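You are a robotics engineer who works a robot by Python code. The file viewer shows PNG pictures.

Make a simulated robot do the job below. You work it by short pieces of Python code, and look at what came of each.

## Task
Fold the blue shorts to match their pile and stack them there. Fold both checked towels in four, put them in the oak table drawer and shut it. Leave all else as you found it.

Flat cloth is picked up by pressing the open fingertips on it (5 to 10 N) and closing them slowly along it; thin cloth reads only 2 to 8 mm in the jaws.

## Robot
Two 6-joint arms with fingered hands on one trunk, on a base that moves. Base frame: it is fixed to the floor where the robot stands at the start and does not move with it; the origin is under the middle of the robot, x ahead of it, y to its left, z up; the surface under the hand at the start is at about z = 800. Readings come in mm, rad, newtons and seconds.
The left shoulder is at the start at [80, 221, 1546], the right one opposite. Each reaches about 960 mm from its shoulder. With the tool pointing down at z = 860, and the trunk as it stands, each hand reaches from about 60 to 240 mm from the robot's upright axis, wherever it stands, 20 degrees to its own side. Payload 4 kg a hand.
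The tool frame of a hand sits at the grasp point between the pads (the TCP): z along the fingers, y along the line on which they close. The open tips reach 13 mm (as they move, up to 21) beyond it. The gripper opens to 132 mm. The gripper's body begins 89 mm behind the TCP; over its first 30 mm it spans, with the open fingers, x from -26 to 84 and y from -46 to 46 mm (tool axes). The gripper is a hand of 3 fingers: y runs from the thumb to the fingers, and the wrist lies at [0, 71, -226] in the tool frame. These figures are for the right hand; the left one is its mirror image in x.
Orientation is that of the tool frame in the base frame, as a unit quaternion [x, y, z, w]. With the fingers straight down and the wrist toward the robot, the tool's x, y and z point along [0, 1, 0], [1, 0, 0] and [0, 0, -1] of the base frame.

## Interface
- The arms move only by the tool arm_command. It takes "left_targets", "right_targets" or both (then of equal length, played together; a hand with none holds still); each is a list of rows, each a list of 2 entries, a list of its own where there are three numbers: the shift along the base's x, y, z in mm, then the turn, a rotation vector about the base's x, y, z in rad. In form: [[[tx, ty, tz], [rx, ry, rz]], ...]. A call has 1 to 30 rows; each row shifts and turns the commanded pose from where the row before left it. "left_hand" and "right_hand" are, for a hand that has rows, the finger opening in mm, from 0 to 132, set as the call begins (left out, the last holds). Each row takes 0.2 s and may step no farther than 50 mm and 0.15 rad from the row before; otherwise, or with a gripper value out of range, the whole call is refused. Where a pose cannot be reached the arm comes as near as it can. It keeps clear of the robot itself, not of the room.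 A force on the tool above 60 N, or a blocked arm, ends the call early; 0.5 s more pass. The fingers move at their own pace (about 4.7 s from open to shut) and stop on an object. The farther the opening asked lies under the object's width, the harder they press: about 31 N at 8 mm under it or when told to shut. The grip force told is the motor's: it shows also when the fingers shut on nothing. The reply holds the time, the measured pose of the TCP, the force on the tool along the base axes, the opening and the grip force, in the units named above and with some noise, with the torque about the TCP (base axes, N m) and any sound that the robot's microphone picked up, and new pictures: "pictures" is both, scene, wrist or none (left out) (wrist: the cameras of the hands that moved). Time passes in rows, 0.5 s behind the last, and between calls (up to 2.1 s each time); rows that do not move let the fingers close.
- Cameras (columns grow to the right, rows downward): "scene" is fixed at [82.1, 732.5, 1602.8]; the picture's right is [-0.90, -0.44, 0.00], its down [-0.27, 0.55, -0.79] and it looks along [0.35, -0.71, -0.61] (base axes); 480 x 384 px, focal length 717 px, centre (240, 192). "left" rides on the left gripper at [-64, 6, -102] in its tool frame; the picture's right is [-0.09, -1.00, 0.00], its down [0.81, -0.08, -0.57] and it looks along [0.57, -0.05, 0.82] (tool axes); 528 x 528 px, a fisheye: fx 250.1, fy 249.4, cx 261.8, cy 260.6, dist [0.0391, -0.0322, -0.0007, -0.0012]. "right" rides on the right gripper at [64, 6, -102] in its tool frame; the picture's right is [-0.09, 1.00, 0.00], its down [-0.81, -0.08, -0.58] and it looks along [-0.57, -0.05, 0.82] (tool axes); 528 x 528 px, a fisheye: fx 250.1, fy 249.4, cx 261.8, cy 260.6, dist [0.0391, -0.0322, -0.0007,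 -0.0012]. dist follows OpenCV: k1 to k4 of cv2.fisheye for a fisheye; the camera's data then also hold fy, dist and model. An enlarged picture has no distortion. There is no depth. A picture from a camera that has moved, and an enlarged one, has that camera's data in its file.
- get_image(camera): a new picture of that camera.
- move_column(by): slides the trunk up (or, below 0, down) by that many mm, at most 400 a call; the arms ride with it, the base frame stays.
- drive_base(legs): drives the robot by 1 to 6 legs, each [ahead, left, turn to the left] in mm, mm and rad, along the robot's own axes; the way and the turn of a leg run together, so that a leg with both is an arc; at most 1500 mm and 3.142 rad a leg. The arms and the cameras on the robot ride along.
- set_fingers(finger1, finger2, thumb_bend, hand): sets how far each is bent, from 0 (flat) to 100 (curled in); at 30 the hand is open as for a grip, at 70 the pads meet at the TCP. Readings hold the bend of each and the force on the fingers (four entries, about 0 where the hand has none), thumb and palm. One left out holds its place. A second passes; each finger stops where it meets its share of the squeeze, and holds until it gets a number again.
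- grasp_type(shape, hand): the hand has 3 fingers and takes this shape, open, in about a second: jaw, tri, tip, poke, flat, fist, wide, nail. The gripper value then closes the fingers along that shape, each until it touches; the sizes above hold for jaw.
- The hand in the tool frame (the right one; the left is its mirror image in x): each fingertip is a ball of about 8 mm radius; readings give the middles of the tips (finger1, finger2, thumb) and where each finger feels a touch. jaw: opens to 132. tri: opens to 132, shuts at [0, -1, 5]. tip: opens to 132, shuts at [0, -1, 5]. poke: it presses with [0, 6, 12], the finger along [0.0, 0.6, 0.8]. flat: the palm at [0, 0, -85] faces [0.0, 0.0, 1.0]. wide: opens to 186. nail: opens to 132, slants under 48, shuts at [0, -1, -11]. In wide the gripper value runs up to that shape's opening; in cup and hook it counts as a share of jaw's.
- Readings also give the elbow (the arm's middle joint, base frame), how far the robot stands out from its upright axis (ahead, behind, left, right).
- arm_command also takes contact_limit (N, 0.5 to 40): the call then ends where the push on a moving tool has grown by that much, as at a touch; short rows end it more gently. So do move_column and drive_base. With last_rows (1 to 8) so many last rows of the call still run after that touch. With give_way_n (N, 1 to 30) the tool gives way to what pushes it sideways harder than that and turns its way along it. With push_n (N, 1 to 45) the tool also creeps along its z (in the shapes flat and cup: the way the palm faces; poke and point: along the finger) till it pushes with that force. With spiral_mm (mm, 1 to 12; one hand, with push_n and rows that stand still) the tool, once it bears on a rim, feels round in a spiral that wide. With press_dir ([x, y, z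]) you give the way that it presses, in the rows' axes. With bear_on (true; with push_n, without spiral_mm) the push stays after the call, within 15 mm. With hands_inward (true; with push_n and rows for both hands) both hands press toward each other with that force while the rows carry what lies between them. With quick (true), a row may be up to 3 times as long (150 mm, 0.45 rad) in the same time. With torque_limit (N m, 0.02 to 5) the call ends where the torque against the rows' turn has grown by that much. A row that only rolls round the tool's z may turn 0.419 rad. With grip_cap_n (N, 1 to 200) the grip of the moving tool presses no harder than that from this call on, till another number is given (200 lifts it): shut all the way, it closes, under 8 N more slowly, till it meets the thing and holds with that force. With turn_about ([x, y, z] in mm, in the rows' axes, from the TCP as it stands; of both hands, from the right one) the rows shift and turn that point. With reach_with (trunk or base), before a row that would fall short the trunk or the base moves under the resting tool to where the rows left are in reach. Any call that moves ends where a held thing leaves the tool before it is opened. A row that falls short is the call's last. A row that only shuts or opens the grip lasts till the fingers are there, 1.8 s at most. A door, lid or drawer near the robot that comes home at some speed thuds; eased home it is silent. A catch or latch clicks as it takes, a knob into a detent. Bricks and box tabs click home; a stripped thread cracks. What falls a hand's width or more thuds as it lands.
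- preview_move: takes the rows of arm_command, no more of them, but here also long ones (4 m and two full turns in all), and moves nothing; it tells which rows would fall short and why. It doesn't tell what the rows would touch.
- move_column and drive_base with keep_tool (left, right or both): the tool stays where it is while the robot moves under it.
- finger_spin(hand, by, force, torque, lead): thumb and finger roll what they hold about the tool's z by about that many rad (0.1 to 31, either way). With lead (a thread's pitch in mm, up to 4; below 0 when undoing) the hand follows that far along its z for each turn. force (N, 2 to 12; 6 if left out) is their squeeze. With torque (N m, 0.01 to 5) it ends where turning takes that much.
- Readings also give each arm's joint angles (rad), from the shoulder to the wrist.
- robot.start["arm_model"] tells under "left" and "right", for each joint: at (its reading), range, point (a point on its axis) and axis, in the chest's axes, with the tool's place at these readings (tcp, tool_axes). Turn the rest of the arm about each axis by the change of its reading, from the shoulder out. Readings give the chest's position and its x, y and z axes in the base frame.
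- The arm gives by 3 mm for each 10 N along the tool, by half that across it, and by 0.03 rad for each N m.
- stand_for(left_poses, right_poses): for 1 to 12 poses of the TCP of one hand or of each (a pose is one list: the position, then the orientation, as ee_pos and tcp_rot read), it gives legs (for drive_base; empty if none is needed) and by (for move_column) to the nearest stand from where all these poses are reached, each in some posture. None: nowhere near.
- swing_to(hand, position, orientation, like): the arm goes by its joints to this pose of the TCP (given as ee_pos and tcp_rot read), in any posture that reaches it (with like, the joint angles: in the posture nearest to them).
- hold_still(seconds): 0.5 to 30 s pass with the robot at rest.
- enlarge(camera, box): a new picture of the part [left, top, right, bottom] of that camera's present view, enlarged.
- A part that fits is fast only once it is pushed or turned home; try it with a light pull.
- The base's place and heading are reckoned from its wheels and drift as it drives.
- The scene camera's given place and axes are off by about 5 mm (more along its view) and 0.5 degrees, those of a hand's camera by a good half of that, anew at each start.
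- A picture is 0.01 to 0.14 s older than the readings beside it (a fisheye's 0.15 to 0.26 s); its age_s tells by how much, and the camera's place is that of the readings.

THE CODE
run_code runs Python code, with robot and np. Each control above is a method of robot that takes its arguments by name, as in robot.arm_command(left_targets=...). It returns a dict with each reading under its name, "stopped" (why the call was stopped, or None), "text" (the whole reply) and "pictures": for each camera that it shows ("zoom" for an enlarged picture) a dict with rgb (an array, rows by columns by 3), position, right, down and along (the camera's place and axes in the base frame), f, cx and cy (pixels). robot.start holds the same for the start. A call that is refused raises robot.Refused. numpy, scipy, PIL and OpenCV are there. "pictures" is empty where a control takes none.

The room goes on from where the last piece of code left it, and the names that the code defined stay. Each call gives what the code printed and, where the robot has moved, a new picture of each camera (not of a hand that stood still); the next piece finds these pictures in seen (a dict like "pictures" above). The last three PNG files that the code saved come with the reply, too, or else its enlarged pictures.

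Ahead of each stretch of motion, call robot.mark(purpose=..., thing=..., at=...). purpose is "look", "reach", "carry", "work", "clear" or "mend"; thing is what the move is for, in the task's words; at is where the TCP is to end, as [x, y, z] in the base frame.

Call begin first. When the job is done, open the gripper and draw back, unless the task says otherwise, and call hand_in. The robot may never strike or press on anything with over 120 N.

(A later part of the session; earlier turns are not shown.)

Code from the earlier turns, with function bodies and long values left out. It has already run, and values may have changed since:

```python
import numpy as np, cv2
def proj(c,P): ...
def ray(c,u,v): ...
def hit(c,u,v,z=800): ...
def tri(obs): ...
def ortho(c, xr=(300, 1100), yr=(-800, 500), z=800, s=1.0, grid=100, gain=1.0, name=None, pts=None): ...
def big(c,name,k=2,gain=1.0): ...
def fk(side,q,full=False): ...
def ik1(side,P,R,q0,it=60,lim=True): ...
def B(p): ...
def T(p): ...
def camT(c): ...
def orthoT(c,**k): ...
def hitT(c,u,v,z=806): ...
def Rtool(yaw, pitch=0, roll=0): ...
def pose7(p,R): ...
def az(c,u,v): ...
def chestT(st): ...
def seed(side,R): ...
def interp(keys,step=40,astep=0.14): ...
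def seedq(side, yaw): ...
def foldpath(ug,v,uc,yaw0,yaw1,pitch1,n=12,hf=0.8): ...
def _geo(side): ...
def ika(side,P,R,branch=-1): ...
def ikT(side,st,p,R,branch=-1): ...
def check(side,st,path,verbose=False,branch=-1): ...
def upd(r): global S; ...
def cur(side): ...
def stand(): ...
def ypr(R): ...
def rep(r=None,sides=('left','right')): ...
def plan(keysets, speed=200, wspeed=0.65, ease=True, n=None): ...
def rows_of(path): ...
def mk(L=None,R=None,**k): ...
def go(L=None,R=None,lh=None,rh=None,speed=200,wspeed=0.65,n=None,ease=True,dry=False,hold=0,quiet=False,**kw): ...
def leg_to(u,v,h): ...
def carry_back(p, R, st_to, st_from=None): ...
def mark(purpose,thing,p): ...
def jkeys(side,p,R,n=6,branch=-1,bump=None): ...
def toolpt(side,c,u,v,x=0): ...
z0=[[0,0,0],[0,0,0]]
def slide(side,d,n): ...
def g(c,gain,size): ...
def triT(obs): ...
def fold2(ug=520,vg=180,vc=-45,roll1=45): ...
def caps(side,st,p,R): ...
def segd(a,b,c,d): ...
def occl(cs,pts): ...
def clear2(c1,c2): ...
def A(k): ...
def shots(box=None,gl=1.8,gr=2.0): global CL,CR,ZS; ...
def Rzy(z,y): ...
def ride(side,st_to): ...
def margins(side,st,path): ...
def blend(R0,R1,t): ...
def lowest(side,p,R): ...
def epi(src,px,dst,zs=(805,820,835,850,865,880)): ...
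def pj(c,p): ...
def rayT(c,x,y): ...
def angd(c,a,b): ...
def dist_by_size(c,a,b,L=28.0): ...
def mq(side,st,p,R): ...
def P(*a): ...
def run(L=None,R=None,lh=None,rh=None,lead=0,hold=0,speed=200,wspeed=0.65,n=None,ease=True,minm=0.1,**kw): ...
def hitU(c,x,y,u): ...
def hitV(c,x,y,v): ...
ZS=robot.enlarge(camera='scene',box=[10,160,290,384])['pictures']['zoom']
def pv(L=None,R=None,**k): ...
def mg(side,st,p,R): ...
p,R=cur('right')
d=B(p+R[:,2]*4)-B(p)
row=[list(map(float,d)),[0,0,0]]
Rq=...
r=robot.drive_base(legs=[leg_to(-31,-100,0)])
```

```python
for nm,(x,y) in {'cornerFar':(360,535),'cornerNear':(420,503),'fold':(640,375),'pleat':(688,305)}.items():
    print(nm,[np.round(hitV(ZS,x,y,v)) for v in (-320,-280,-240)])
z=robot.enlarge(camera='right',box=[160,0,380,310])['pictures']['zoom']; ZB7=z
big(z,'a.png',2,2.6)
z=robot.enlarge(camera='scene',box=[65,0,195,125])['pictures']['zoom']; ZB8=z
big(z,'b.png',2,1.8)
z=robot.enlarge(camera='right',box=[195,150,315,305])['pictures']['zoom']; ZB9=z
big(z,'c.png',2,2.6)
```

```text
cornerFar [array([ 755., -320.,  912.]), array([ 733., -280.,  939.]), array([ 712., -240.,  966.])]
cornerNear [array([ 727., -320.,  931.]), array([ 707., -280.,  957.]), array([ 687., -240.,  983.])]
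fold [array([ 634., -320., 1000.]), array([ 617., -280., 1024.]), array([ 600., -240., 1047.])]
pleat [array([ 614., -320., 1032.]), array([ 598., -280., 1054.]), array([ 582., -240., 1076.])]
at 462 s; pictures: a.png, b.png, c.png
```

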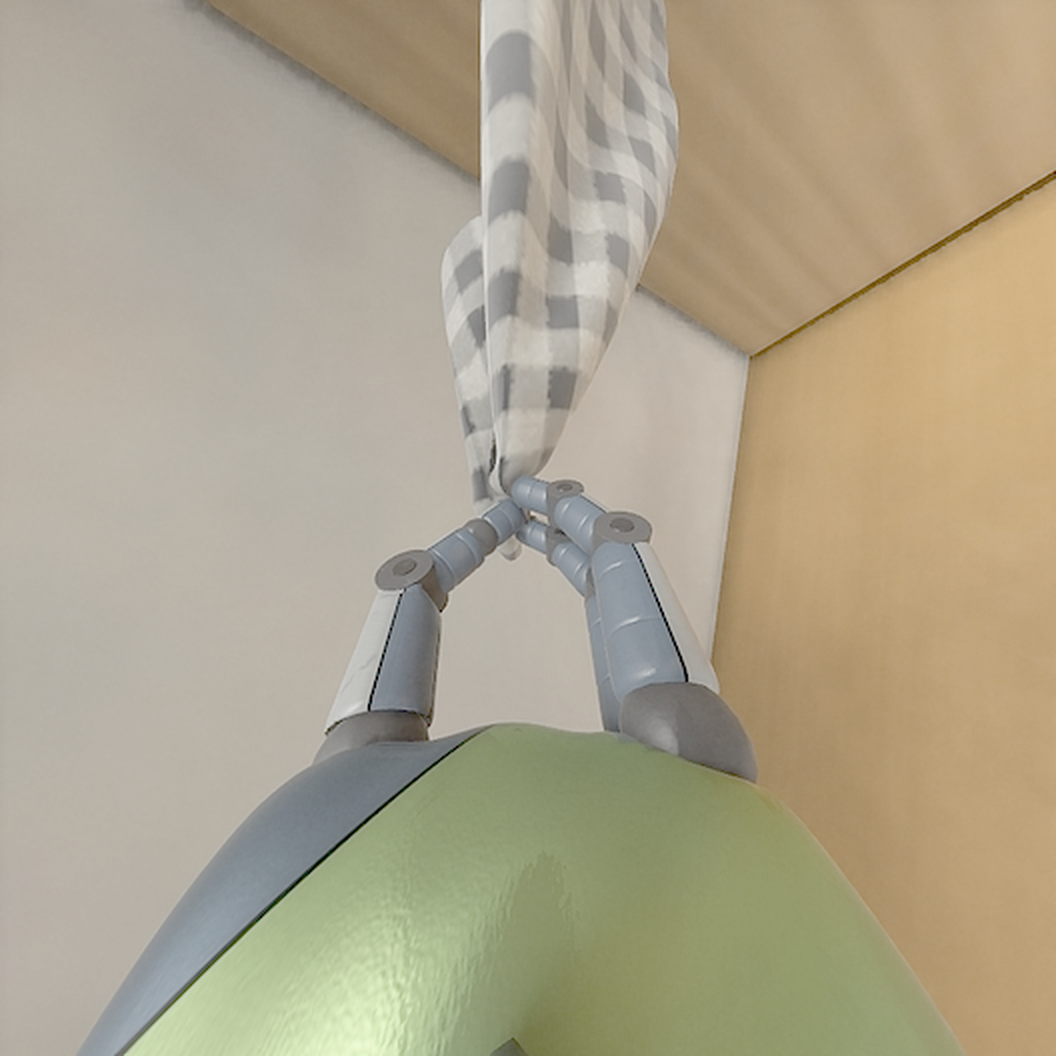

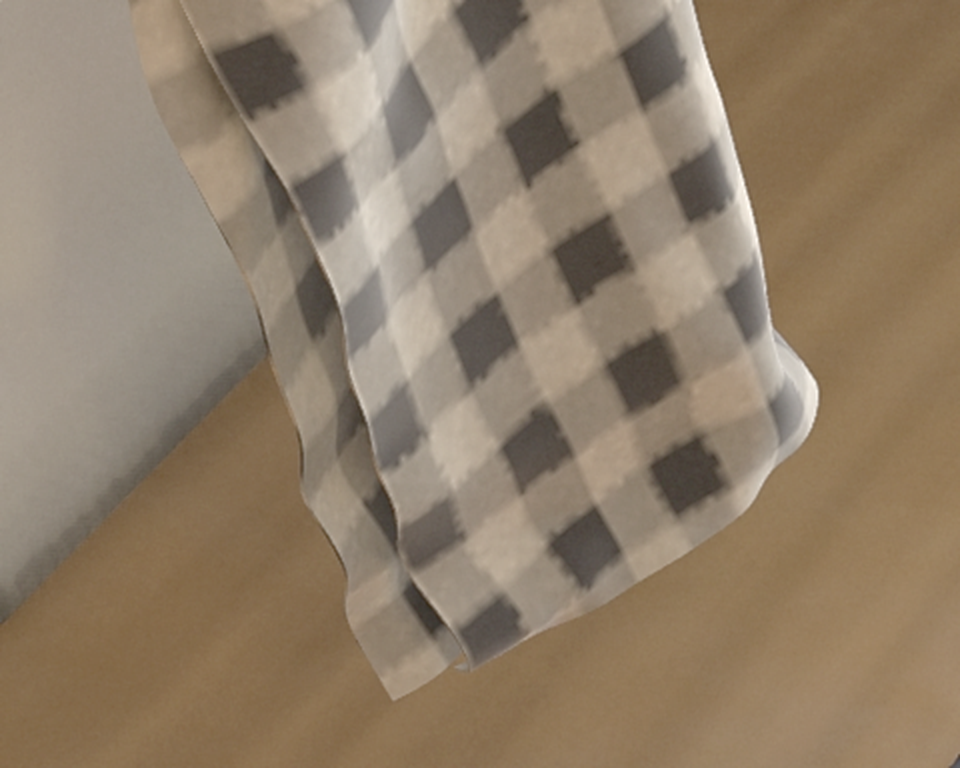

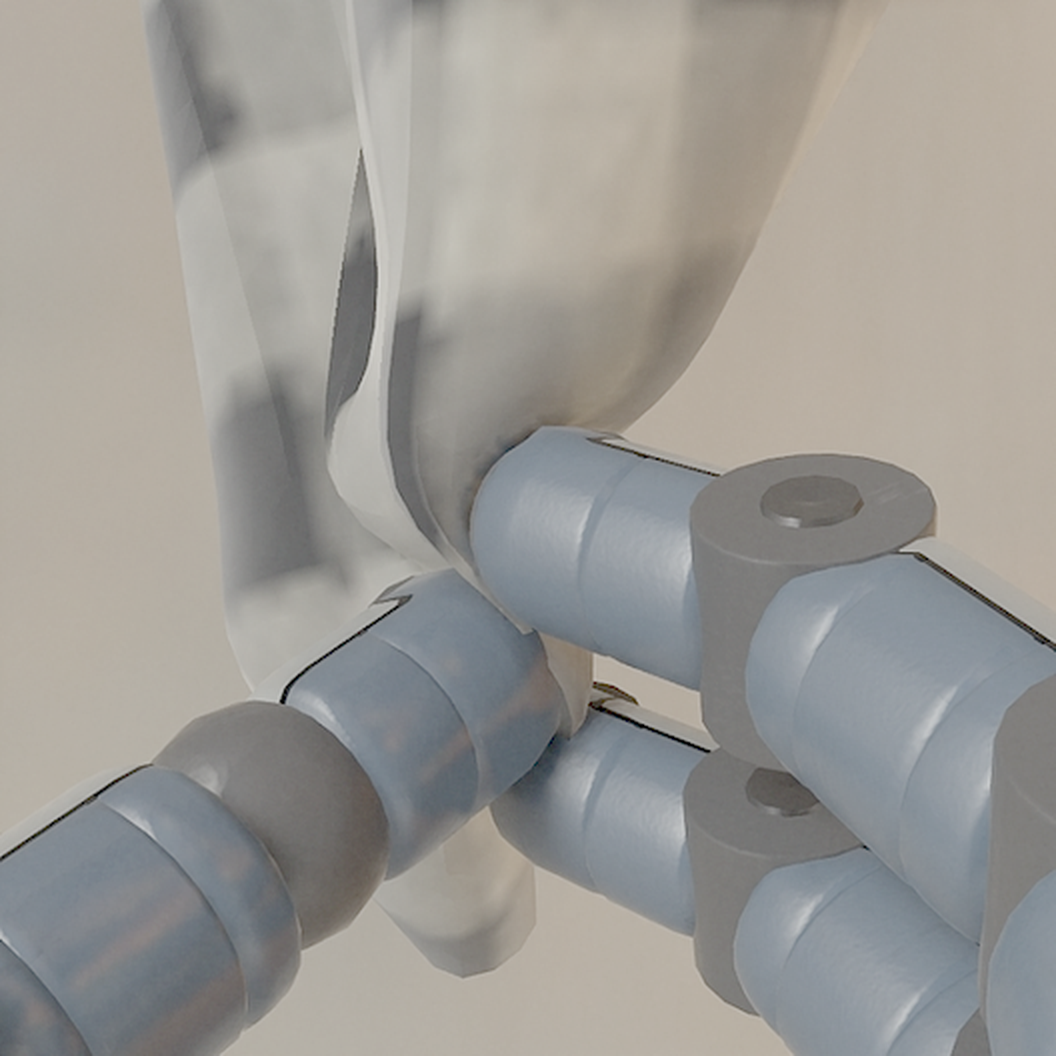

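```python
from scipy.spatial.transform import Rotation as Rot
p,R=cur('right')
def Rz_(a): return Rot.from_euler('z',a,degrees=True).as_matrix()
Rq=[(P(690,-120,1375),R),(P(668,50,1325),R),(P(662,95,1285),R),(P(666,55,1245),R),(P(685,-50,1160),R),(P(700,-135,1090),R)]
go(R=Rq,speed=200,dry=True,quiet=True)
print(mq('right',stand(),*Rq[2]))
```

```text
plan right 19 rows D 472..618 margin 0.41 (j5@9) jump 0.12 elz 1139 elu 204..336 elv -272..-97
every row is in reach
right fingertips at the last pose, as now bent (base frame): [[709.0, -19.0, 1077.0], [721.0, -7.0, 1094.0], [719.0, -21.0, 1090.0]]
(np.float64(0.43), 5, array([-0.83,  0.86,  1.29, -1.19, -1.58, -1.35]), [np.float64(620.0), array([ 259.,  -95., 1258.]), array([ 467.,  132., 1412.]), np.float64(1.0)])
at 465 s; pictures: scene
```

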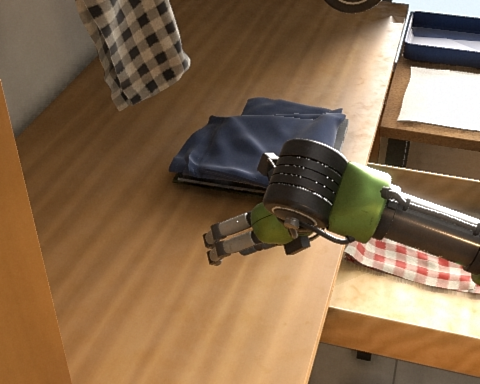

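```python
st=stand()
print([round(clear2(caps('left',st,*cur('left')),caps('right',st,*k))) for k in Rq])
mark('carry','black checked towel',Rq[-1][0])
r=run(R=Rq,speed=170,hold=1)
shots(box=[20,130,260,330],gl=2.0,gr=2.4)
```

```text
[200, 145, 119, 115, 135, 144]
plan right 22 D 472..616 margin 0.41 (j5@10) jump 0.10 elz 1139 elu 204..336 elv -272..-94
  | right joints allow a turn about the tool's z of: [4.712, -1.047]
right [ 699.6 -133.8 1089.5] [113.6  48.5   9.4] F [-1.4  0.3  1.5] gap 0.0 grip 31.0 ff [0.0, 0.0, 0.0, 0.0, 0.0, 0.0] q [-0.47  0.37  1.55 -1.03 -1.18 -1.3 ]
stand [ -27.2 -100.3   -0.2 1474.7] t 470.2
at 471 s; pictures: scene, right, a.png, b.png, c.png
```

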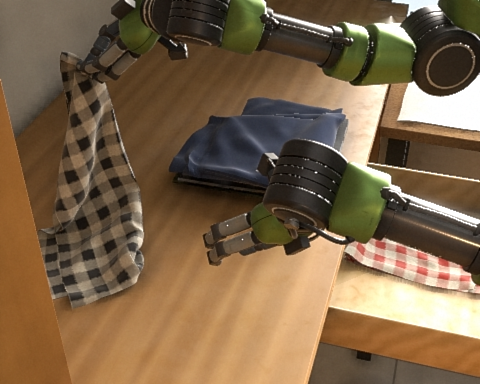

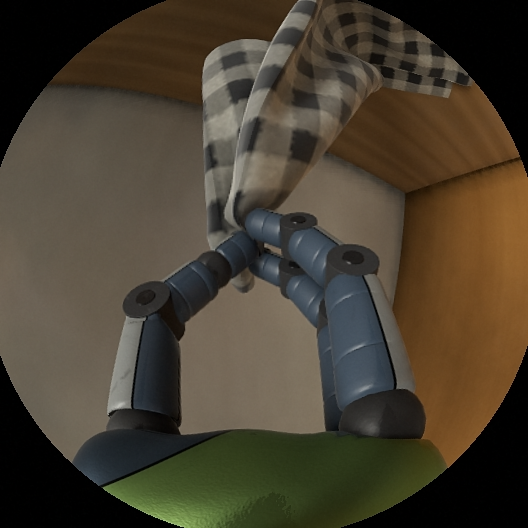

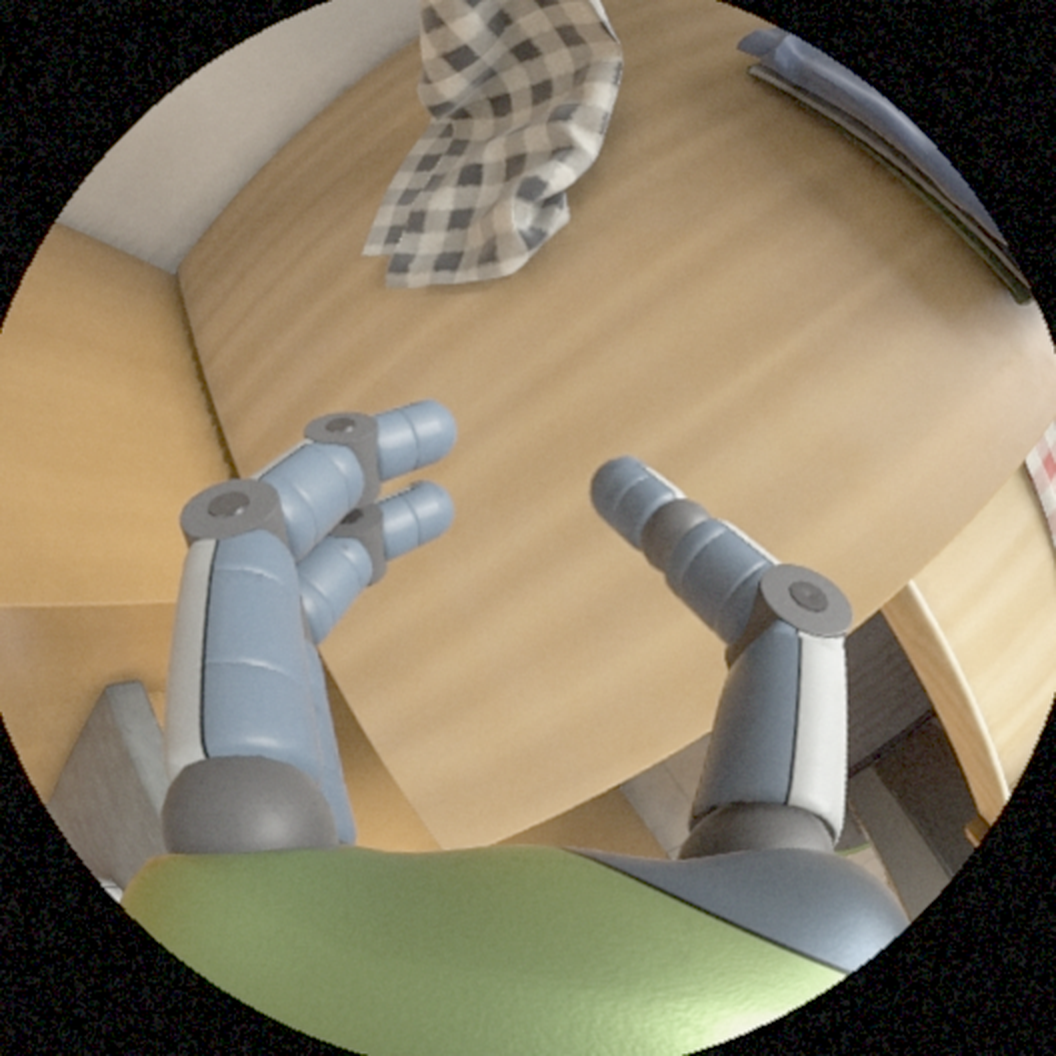

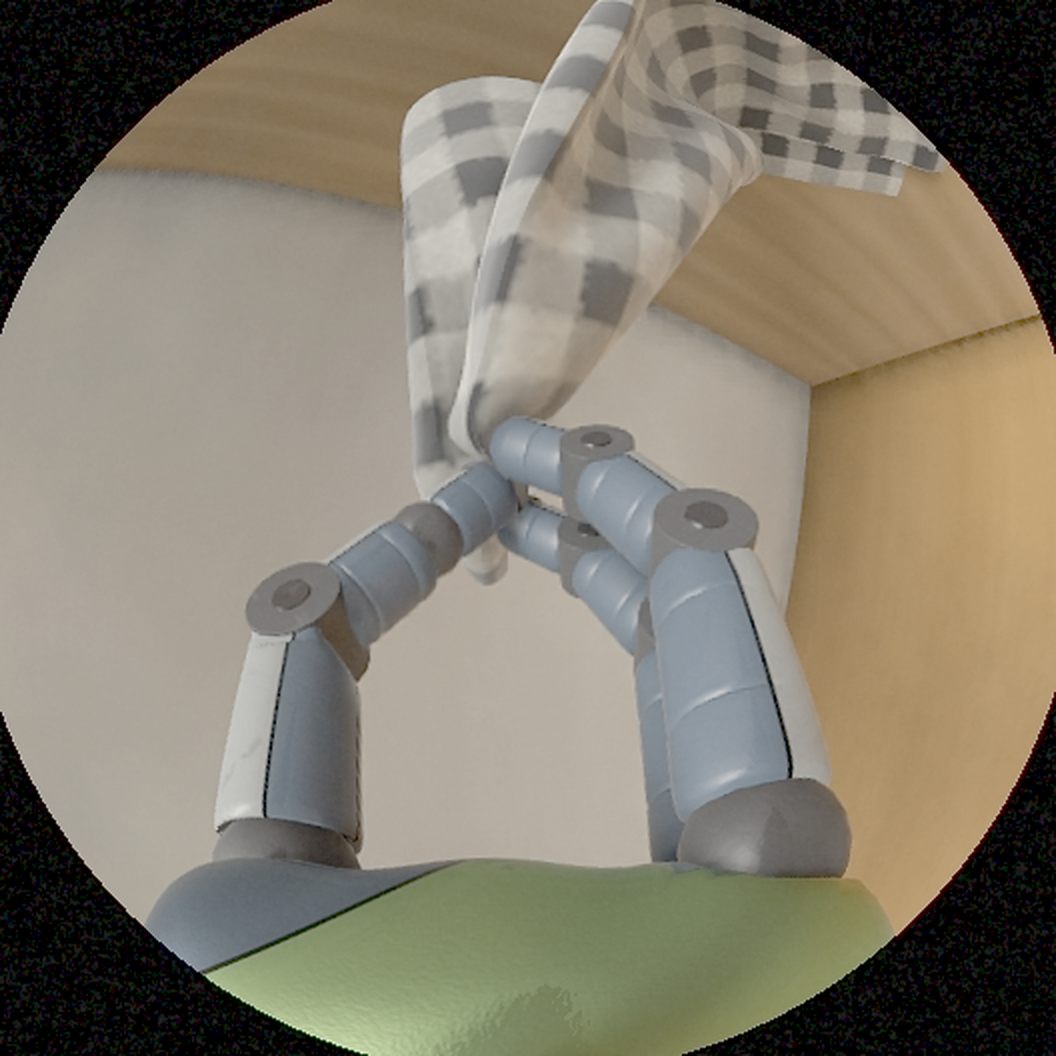

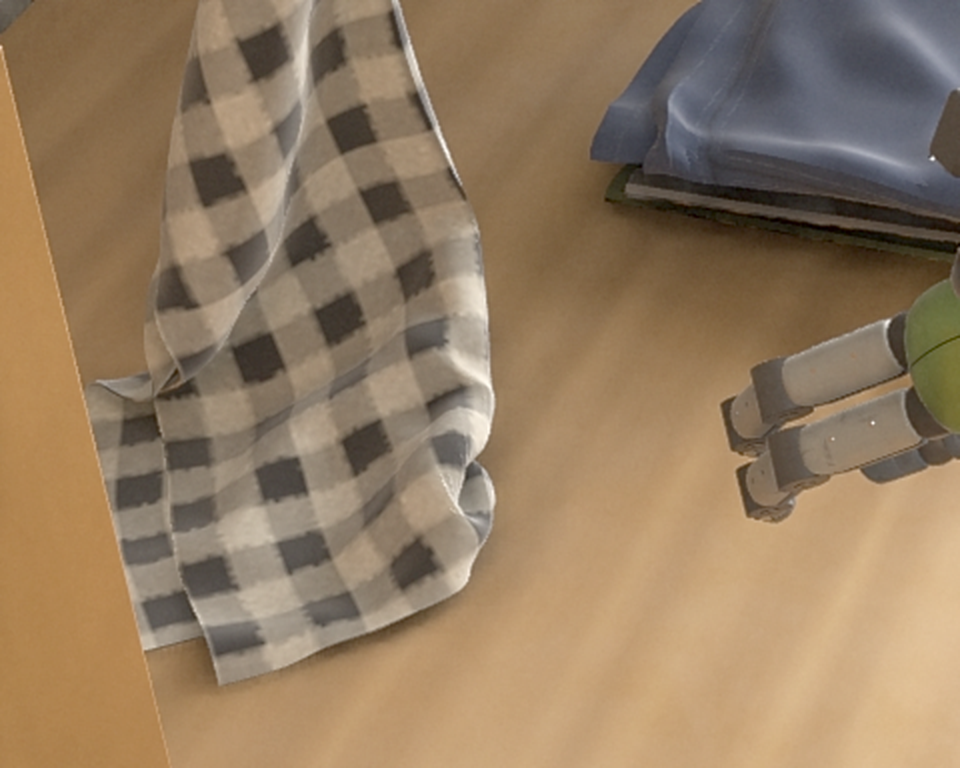

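```python
z=robot.enlarge(camera='left',box=[165,40,305,165])['pictures']['zoom']; ZB10=z
big(z,'b.png',2,2.2)
orthoT(z,xr=(520,820),yr=(-140,160),z=803,s=3,name='a.png',gain=2.2,grid=50)
z=robot.enlarge(camera='right',box=[350,0,490,120])['pictures']['zoom']; ZB11=z
orthoT(z,xr=(520,820),yr=(-140,160),z=803,s=3,name='c.png',gain=2.4,grid=50)
```

```text
at 471 s; pictures: b.png, a.png, c.png
```

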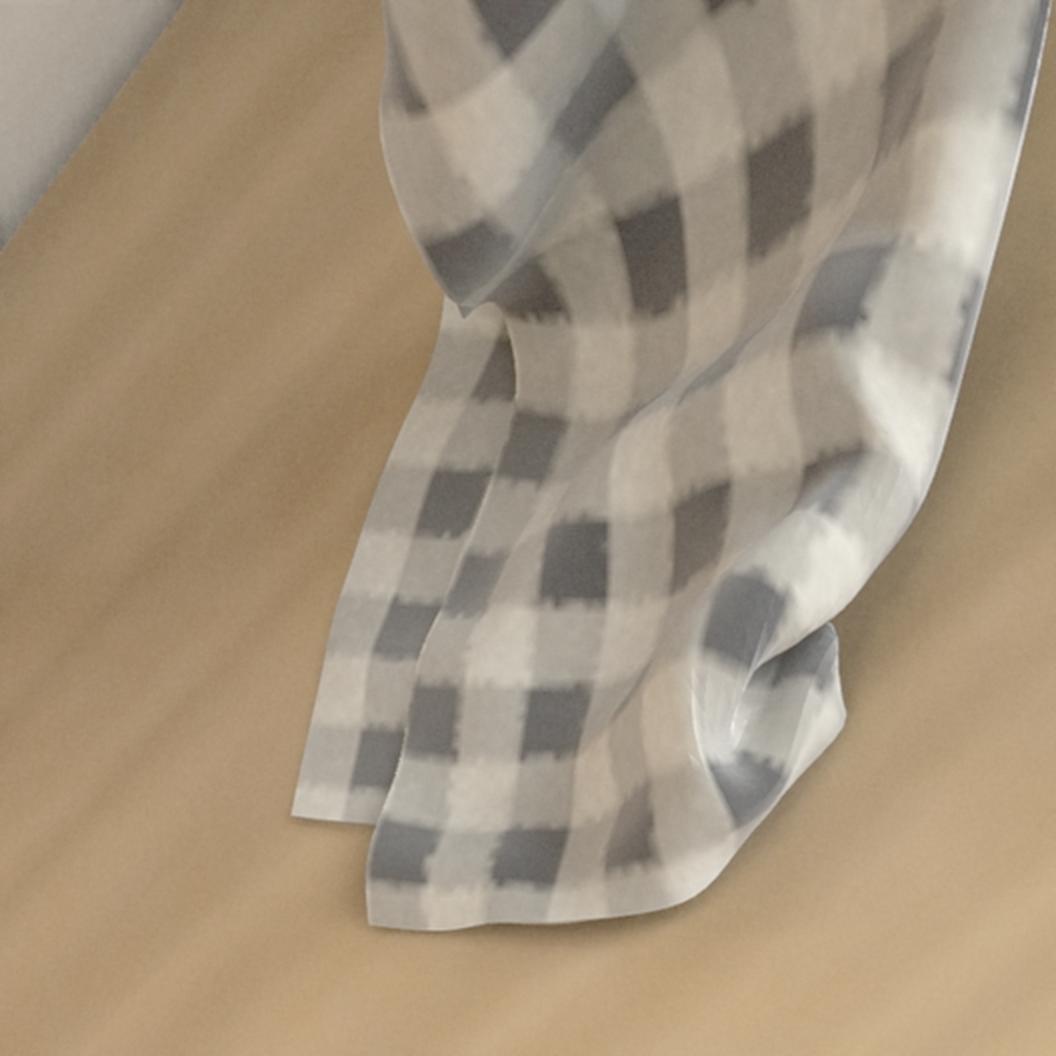

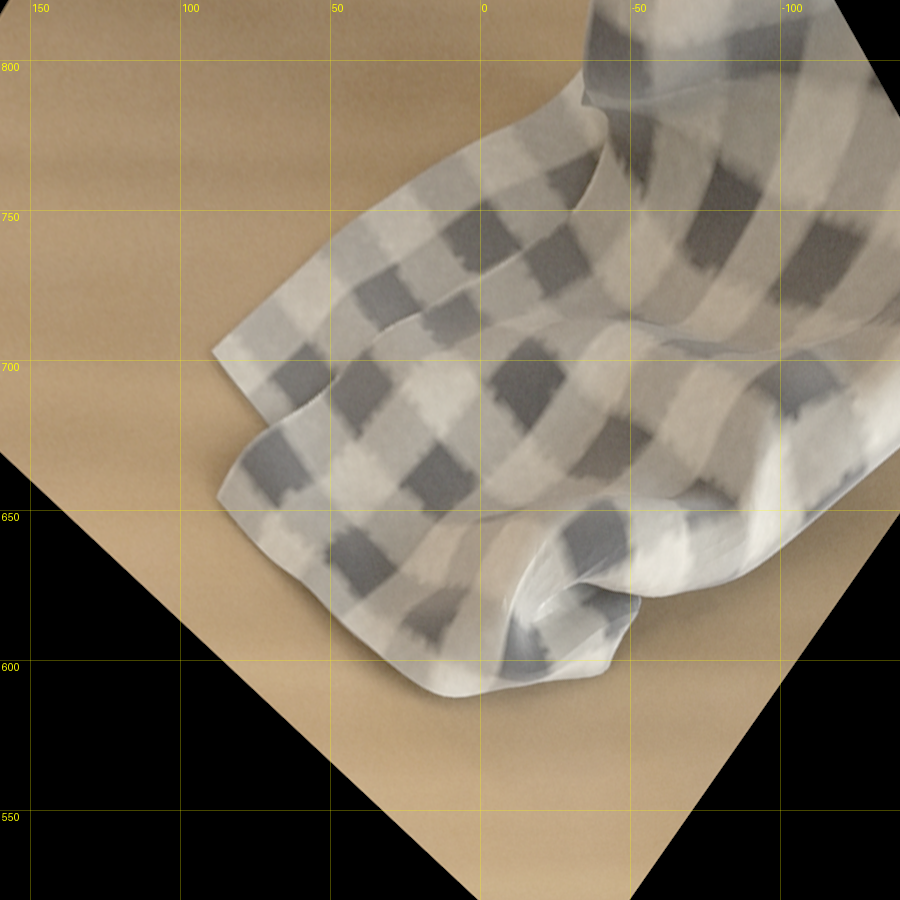

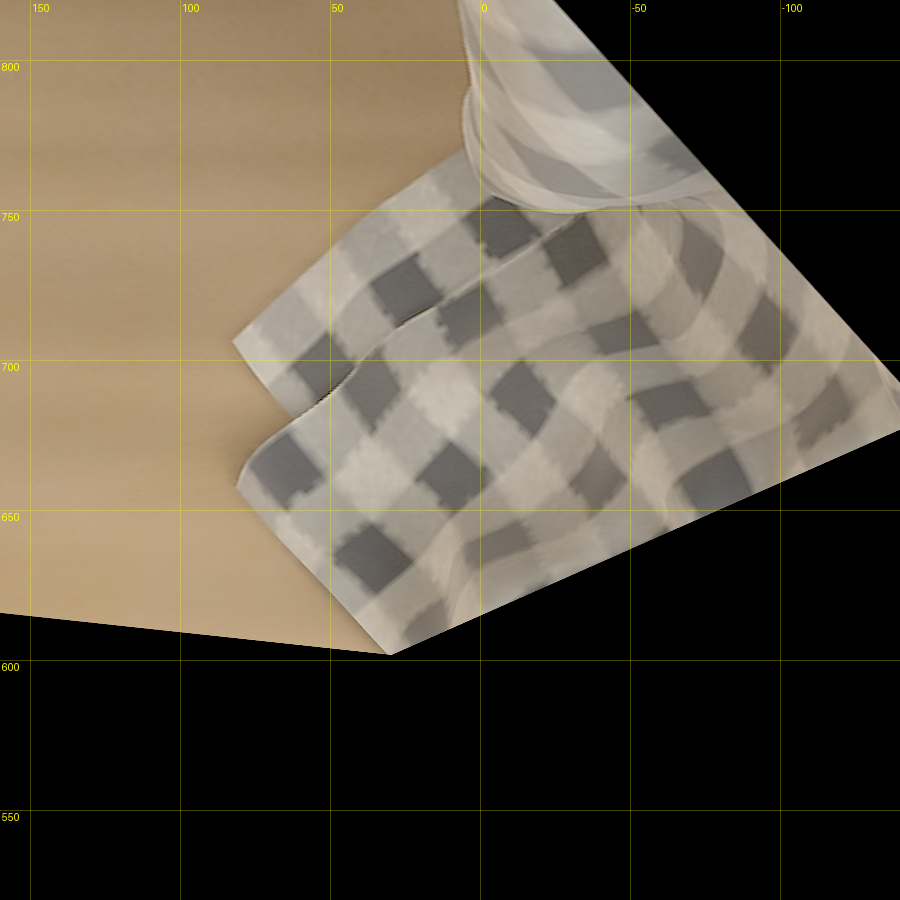

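```python
def show(side,st,p,R):
    m=mq(side,st,p,R); print(side[0],np.round(p),np.round(ypr(R)),'m',m[0],'j',m[1],np.round(m[2],2),'D',m[3][0],'el',m[3][1],'wr',m[3][2],'short',m[3][3])
for ch in (1410,1380):
    st=(-27,-100,0,ch); print(ch)
    show('left',st,P(710,58,815),Rtool(128,0,0))
    show('left',st,P(520,130,1090),Rtool(150,20,-15))
    show('right',st,P(520,-330,1270),Rtool(120,45,10))
    show('left',st,P(640,130,980),Rtool(160,15,-10))
    show('right',st,P(680,-300,1120),Rtool(120,45,10))
    show('right',st,P(520,-110,815),Rtool(135,0,0))
    show('left',st,P(730,100,1310),Rtool(168,25,0))
    show('right',st,P(730,-200,1310),Rtool(168,25,0))
    show('left',st,P(400,100,1020),Rtool(168,0,0))
    show('right',st,P(400,-200,1020),Rtool(168,0,0))
    show('left',st,P(700,100,825),Rtool(168,15,0))
    show('right',st,P(700,-200,825),Rtool(168,15,0))
    show('left',st,P(680,-50,815),Rtool(90,0,0))
    show('right',st,P(460,-50,815),Rtool(-90,0,0))
```

```text
1410
l [710.  58. 815.] [128.   0.   0.] m 1.11 j 6 [-0.01  0.83  0.42  0.7  -0.9   1.9 ] D 717.0 el [ 354.  117. 1184.] wr [ 667.  114. 1041.] short 0.0
l [ 520.  130. 1090.] [154.  21. -15.] m 0.3 j 3 [ 0.27  0.12  2.26  0.71 -1.45  2.69] D 375.0 el [ 133.  142. 1043.] wr [ 385.  213. 1265.] short 0.0
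r [ 520. -330. 1270.] [111.  45.  10.] m 0.02 j 3 [-0.1   0.42  2.55 -0.63 -1.85 -2.17] D 285.0 el [ 238. -303. 1083.] wr [ 335. -293. 1413.] short 0.0
l [640. 130. 980.] [162.  15. -10.] m 0.3 j 6 [ 0.15  0.29  1.72  0.49 -1.13  2.7 ] D 527.0 el [ 195.  141. 1062.] wr [ 517.  189. 1173.] short 0.0
r [ 680. -300. 1120.] [111.  45.  10.] m 0.63 j 3 [-0.13  0.34  1.93 -0.66 -1.3  -1.75] D 471.0 el [ 213. -301. 1070.] wr [ 495. -263. 1263.] short 0.0
r [ 520. -110.  815.] [135.   0.   0.] m 0.55 j 5 [-0.56  0.31  1.3  -0.68 -1.46 -1.77] D 616.0 el [ 179. -243. 1064.] wr [ 470.  -61. 1040.] short 1.0
l [ 730.  100. 1310.] [167.  25.   0.] m 0.03 j 6 [-0.01  0.9   1.72  0.13 -1.5   2.98] D 525.0 el [ 370.  117. 1207.] wr [ 572.  115. 1485.] short 0.0
r [ 730. -200. 1310.] [167.  25.   0.] m 0.17 j 6 [-0.26  0.93  1.65 -0.37 -1.49 -2.83] D 543.0 el [ 365. -240. 1216.] wr [ 572. -185. 1485.] short 0.0
l [ 400.  100. 1020.] [168.   0.   0.] m -0.0 j 6 [-0.02 -0.08  2.43  0.12 -1.66  3.  ] D 324.0 el [  60.  119. 1033.] wr [ 331.  115. 1246.] short 0.0
r [ 400. -200. 1020.] [168.   0.   0.] m 0.23 j 3 [-0.46 -0.    2.34 -0.41 -1.74 -2.67] D 351.0 el [  86. -305. 1035.] wr [ 331. -186. 1245.] short 0.0
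l [700. 100. 825.] [168.  15.   0.] m 0.21 j 6 [-0.01  0.41  1.11  0.23 -0.58  2.79] D 649.0 el [ 235.  118. 1081.] wr [ 575.  115. 1025.] short 0.0
r [ 700. -200.  825.] [168.  15.   0.] m 0.66 j 6 [-0.25  0.47  1.02 -0.58 -0.65 -2.35] D 663.0 el [ 248. -271. 1092.] wr [ 575. -186. 1025.] short 1.0
l [680. -50. 815.] [90.  0.  0.] m 0.84 j 5 [-0.16  0.94  0.22  0.76 -1.16  1.41] D 735.0 el [ 373.   69. 1219.] wr [ 668.   23. 1048.] short 14.0
r [460. -50. 815.] [-90.   0.   0.] m 0.66 j 5 [-0.46  0.2   1.46  0.63 -1.35  1.98] D 586.0 el [ 151. -273. 1050.] wr [ 460. -121. 1040.] short 1.0
1380
l [710.  58. 815.] [128.   0.   0.] m 0.97 j 5 [-0.01  0.75  0.67  0.63 -1.03  2.02] D 702.0 el [ 334.  117. 1130.] wr [ 667.  114. 1041.] short 0.0
l [ 520.  130. 1090.] [154.  21. -15.] m 0.25 j 6 [ 0.27  0.19  2.3   0.7  -1.52  2.75] D 365.0 el [ 155.  148. 1019.] wr [ 385.  213. 1265.] short 0.0
r [ 520. -330. 1270.] [111.  45.  10.] m 0.03 j 3 [-0.1   0.53  2.54 -0.65 -1.93 -2.24] D 287.0 el [ 272. -299. 1075.] wr [ 335. -293. 1413.] short 0.0
l [640. 130. 980.] [162.  15. -10.] m 0.26 j 6 [ 0.15  0.32  1.77  0.48 -1.2   2.74] D 514.0 el [ 205.  142. 1036.] wr [ 517.  189. 1173.] short 0.0
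r [ 680. -300. 1120.] [111.  45.  10.] m 0.6 j 3 [-0.13  0.39  1.96 -0.65 -1.36 -1.8 ] D 462.0 el [ 229. -299. 1048.] wr [ 495. -263. 1263.] short 0.0
r [ 520. -110.  815.] [135.   0.   0.] m 0.48 j 5 [-0.56  0.31  1.39 -0.68 -1.53 -1.83] D 599.0 el [ 178. -243. 1034.] wr [ 470.  -61. 1040.] short 1.0
l [ 730.  100. 1310.] [167.  25.   0.] m 0.02 j 6 [-0.01  0.97  1.7   0.13 -1.54  2.98] D 530.0 el [ 382.  117. 1198.] wr [ 572.  115. 1485.] short 0.0
r [ 730. -200. 1310.] [167.  25.   0.] m 0.16 j 6 [-0.26  0.99  1.63 -0.36 -1.53 -2.85] D 548.0 el [ 376. -237. 1207.] wr [ 572. -185. 1485.] short 0.0
l [ 400.  100. 1020.] [168.   0.   0.] m -0.02 j 6 [-0.02 -0.01  2.47  0.13 -1.77  3.02] D 310.0 el [  85.  119. 1005.] wr [ 331.  115. 1246.] short 0.0
r [ 400. -200. 1020.] [168.   0.   0.] m 0.17 j 5 [-0.46  0.06  2.38 -0.42 -1.83 -2.72] D 338.0 el [ 107. -295. 1008.] wr [ 331. -186. 1245.] short 0.0
l [700. 100. 825.] [168.  15.   0.] m 0.18 j 6 [-0.01  0.4   1.22  0.2  -0.67  2.83] D 632.0 el [ 232.  118. 1049.] wr [ 575.  115. 1025.] short 0.0
r [ 700. -200.  825.] [168.  15.   0.] m 0.58 j 6 [-0.25  0.45  1.13 -0.52 -0.74 -2.43] D 647.0 el [ 243. -272. 1059.] wr [ 575. -186. 1025.] short 0.0
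l [680. -50. 815.] [90.  0.  0.] m 0.8 j 5 [-0.16  0.95  0.27  0.75 -1.21  1.45] D 721.0 el [ 376.   69. 1193.] wr [ 680.   21. 1041.] short 0.0
r [460. -50. 815.] [-90.   0.   0.] m 0.59 j 5 [-0.46  0.2   1.54  0.62 -1.42  2.03] D 568.0 el [ 152. -273. 1020.] wr [ 460. -121. 1040.] short 1.0
at 471 s; pictures: none, as the robot has not moved
```

```python
mark('reach','black checked towel',P(710,58,815))
r=robot.move_column(by=-70,keep_tool='right'); upd(r); print(r['stopped']); rep(r,('left','right'))
Lq=[(P(520,62,900),Rtool(75,28,-8)),(P(640,66,890),Rtool(108,10,-3)),(P(706,62,852),Rtool(128,0,0))]
st=stand()
print([round(clear2(caps('left',st,*k),caps('right',st,*cur('right')))) for k in Lq])
print(pv(Lq,None,speed=190))
```

```text
None
left [413.4  50.9 890.2] [ 51.7  42.6 -10.5] F [-1.2  0.8  0.2] gap 34.3 grip 0.1 ff [0.0, 0.0, 0.0, 0.0, 0.0, 0.0] q [ 0.06 -0.35  2.16  0.61 -1.65  0.59]
right [ 699.4 -134.  1090.4] [113.6  48.5   9.4] F [-0.4 -0.3  0.5] gap 0.0 grip 30.4 ff [0.0, 0.1, 0.1, 0.0, 0.0, 0.1] q [-0.47  0.43  1.67 -0.98 -1.28 -1.46]
stand [ -27.2 -100.3   -0.2 1404.8] t 472.9
[164, 137, 136]
['every row is in reach']
at 473 s; pictures: scene, left
```

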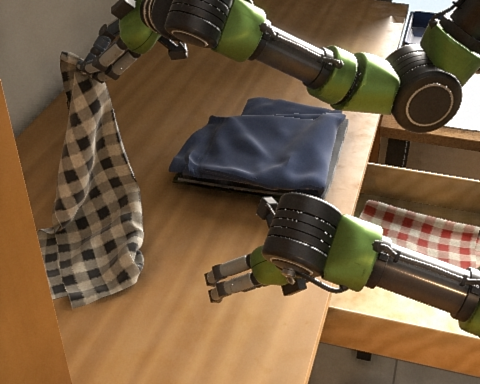

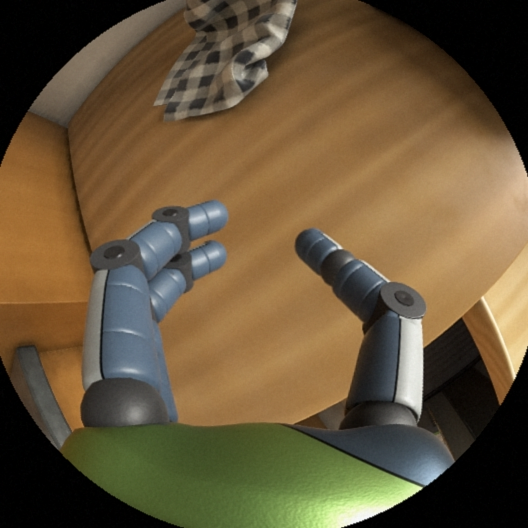

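```python
r=run(L=Lq,speed=190)
CL=robot.get_image(camera='left')['pictures']['left']
big(CL,'b.png',2,2.2)
orthoT(CL,xr=(630,790),yr=(-20,140),z=803,s=6,name='a.png',gain=2.2,grid=20)
```

```text
plan left 14 D 408..692 margin 0.32 (j5@3) jump 0.21 elz 1028 elu -38..324 elv 114..127
  | left joints allow a turn about the tool's z of: [0.524, -0.698]
left [706.2  61.9 851.5] [128.   -0.3   0.1] F [ 0.   0.  -0.7] gap 34.3 grip 0.1 ff [0.1, 0.1, 0.1, 0.1, 0.0, 0.0] q [ 0.    0.7   0.8   0.6  -1.1   2.07]
stand [ -27.2 -100.3   -0.2 1404.8] t 477.2
at 477 s; pictures: scene, left, b.png, a.png
```

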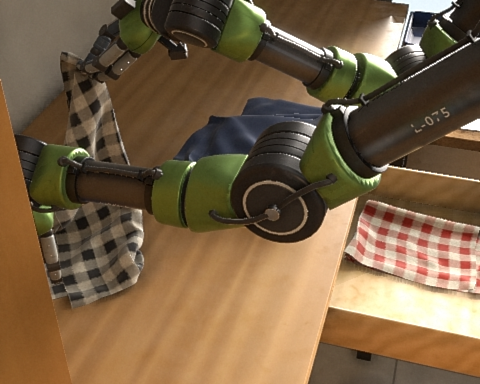

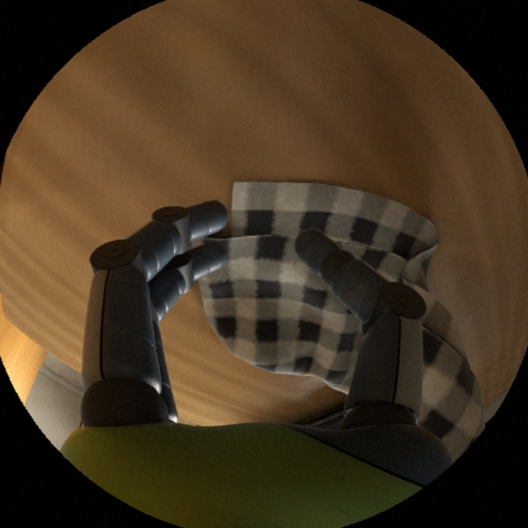

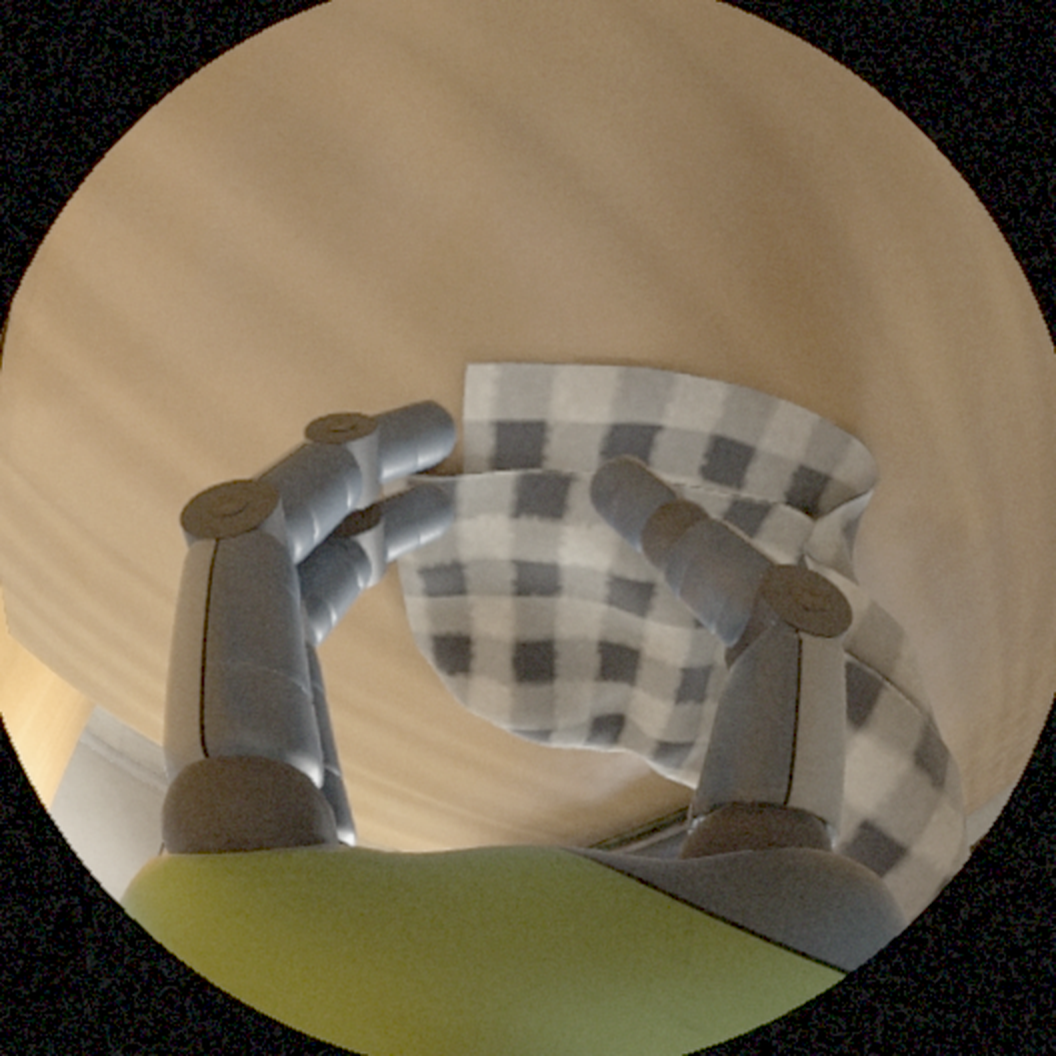

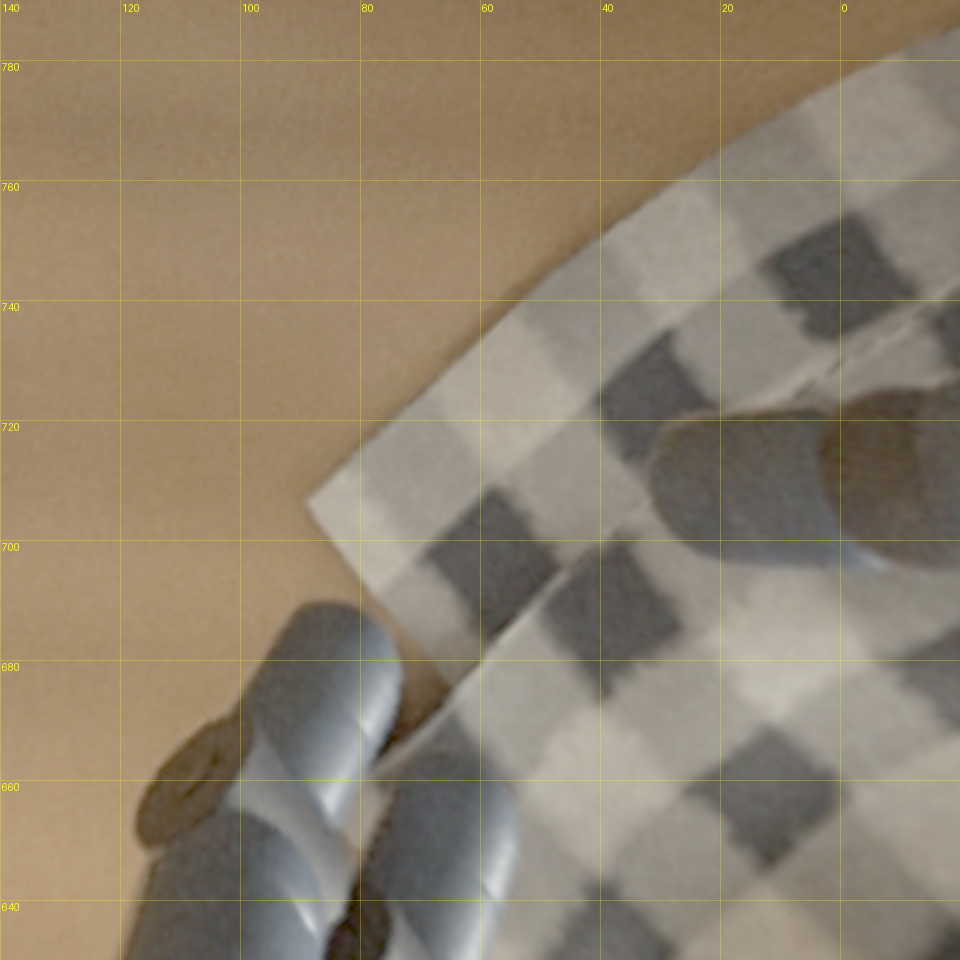

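```python
r=run(L=[(P(714,58.5,818),Rtool(131,0,0))],speed=90)
r=robot.arm_command(left_targets=[z0]*4,push_n=6); upd(r); rep(r,('left',))
r=robot.arm_command(left_targets=[z0]*7,left_hand=0,push_n=6); upd(r); rep(r,('left',))
z=robot.enlarge(camera='left',box=[150,130,400,380])['pictures']['zoom']
big(z,'a.png',2,2.4)
```

```text
plan left 3 D 693..713 margin 0.92 (j5@0) jump 0.13 elz 1145 elu 326..347 elv 115..118
  | left joints allow a turn about the tool's z of: [0.175, -0.698]
left [713.4  58.2 817.4] [130.7   0.    0.3] F [-0.1  0.  -0.6] gap 34.3 grip 0.0 ff [0.1, 0.0, 0.1, 0.0, 0.0, 0.0] q [-0.01  0.77  0.57  0.64 -0.94  2.01]
stand [ -27.2 -100.3   -0.2 1404.8] t 478.8
  | left joints allow a turn about the tool's z of: [0.0, -0.698]
left [714.2  58.1 814.5] [130.7   0.2   0.2] F [-2.2  0.7  7.2] gap 35.0 grip 0.0 ff [0.0, 0.0, 0.0, 0.0, 0.0, 0.0] q [-0.01  0.79  0.51  0.65 -0.9   1.98]
stand [ -27.2 -100.3   -0.2 1404.9] t 479.8
  | left joints allow a turn about the tool's z of: [0.0, -0.698]
left [714.9  58.  813.8] [130.7   0.3   0.1] F [-2.   0.5  6.4] gap 0.0 grip 31.1 ff [0.0, 0.0, 0.1, 0.0, 0.1, 0.0] q [-0.01  0.8   0.5   0.66 -0.9   1.98]
stand [ -27.2 -100.3   -0.2 1404.8] t 483.6
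at 484 s; pictures: scene, left, a.png
```

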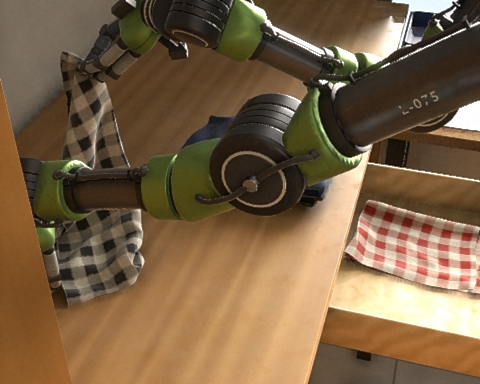

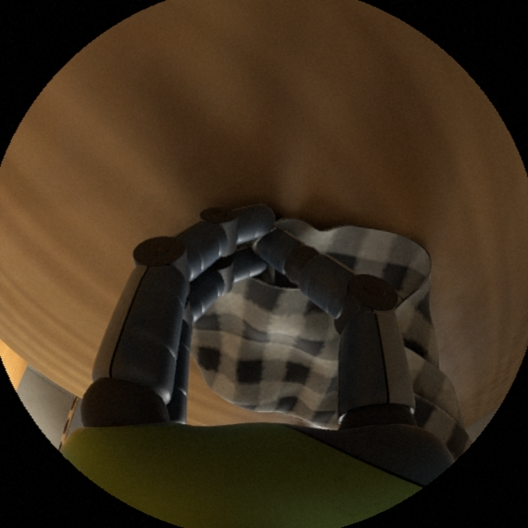

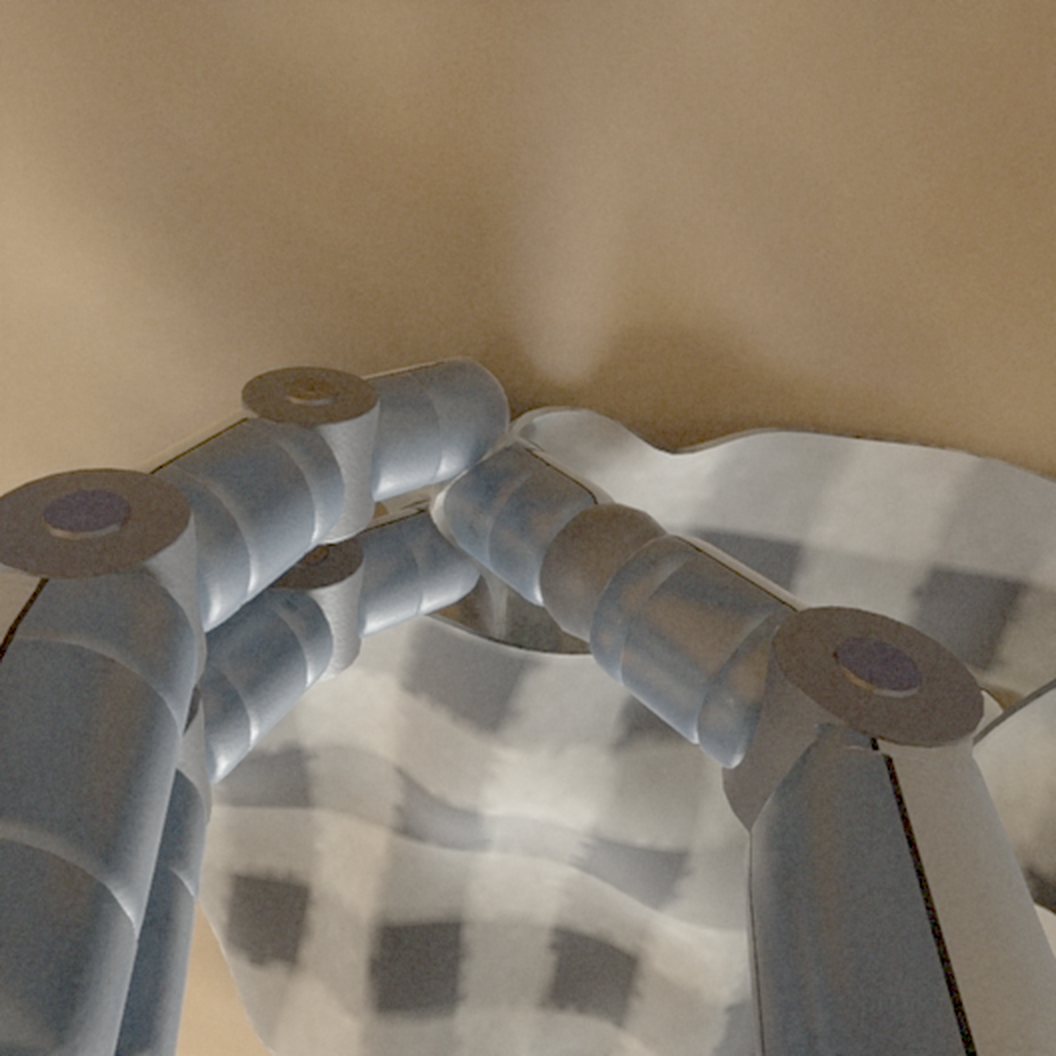

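```python
pr,Rr=cur('right')
Lq=[(P(705,68,890),Rtool(133,3,-3)),(P(640,88,1030),Rtool(140,14,-10)),(P(555,92,1112),Rtool(145,24,-12))]
Rq=[(P(693,-170,1130),Rr),(P(635,-250,1195),Rr),(P(560,-290,1228),Rr)]
st=stand()
print([round(clear2(caps('left',st,*a),caps('right',st,*b))) for a,b in zip(Lq,Rq)],[round(np.linalg.norm(a[0]-b[0])) for a,b in zip(Lq,Rq)])
t=pv(Lq,Rq,speed=150); print(t)
assert t==['every row is in reach']
mark('work','black checked towel',Lq[-1][0])
r=run(L=Lq,R=Rq,speed=150,hold=2)
shots(gl=2.0,gr=2.3)
```

```text
[180, 271, 308] [338, 376, 399]
['every row is in reach']
plan left 13 D 381..715 margin 0.32 (j3@13) jump 0.22 elz 1044 elu 163..351 elv 115..136
plan right 13 D 325..539 margin 0.14 (j3@13) jump 0.07 elz 1058 elu 195..227 elv -290..-237
  | left joints allow a turn about the tool's z of: [1.047, -0.349]
  | right joints allow a turn about the tool's z of: [0.524, -0.873]
left [ 553.3   92.1 1108.3] [146.8  24.4 -12.1] F [-0.6 -0.2 -0.2] gap 0.0 grip 31.2 ff [0.0, 0.0, 0.1, 0.1, 0.0, 0.0] q [ 0.15  0.19  2.25  0.62 -1.41  2.66]
right [ 560.9 -290.  1227.7] [113.6  48.5   9.4] F [-0.9  0.3  0.1] gap 0.0 grip 31.1 ff [0.1, 0.0, 0.0, 0.1, 0.0, 0.1] q [-0.22  0.3   2.43 -0.7  -1.58 -2.04]
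stand [ -27.2 -100.3   -0.2 1404.8] t 487.8
at 489 s; pictures: scene, right, left, a.png, b.png, c.png
```

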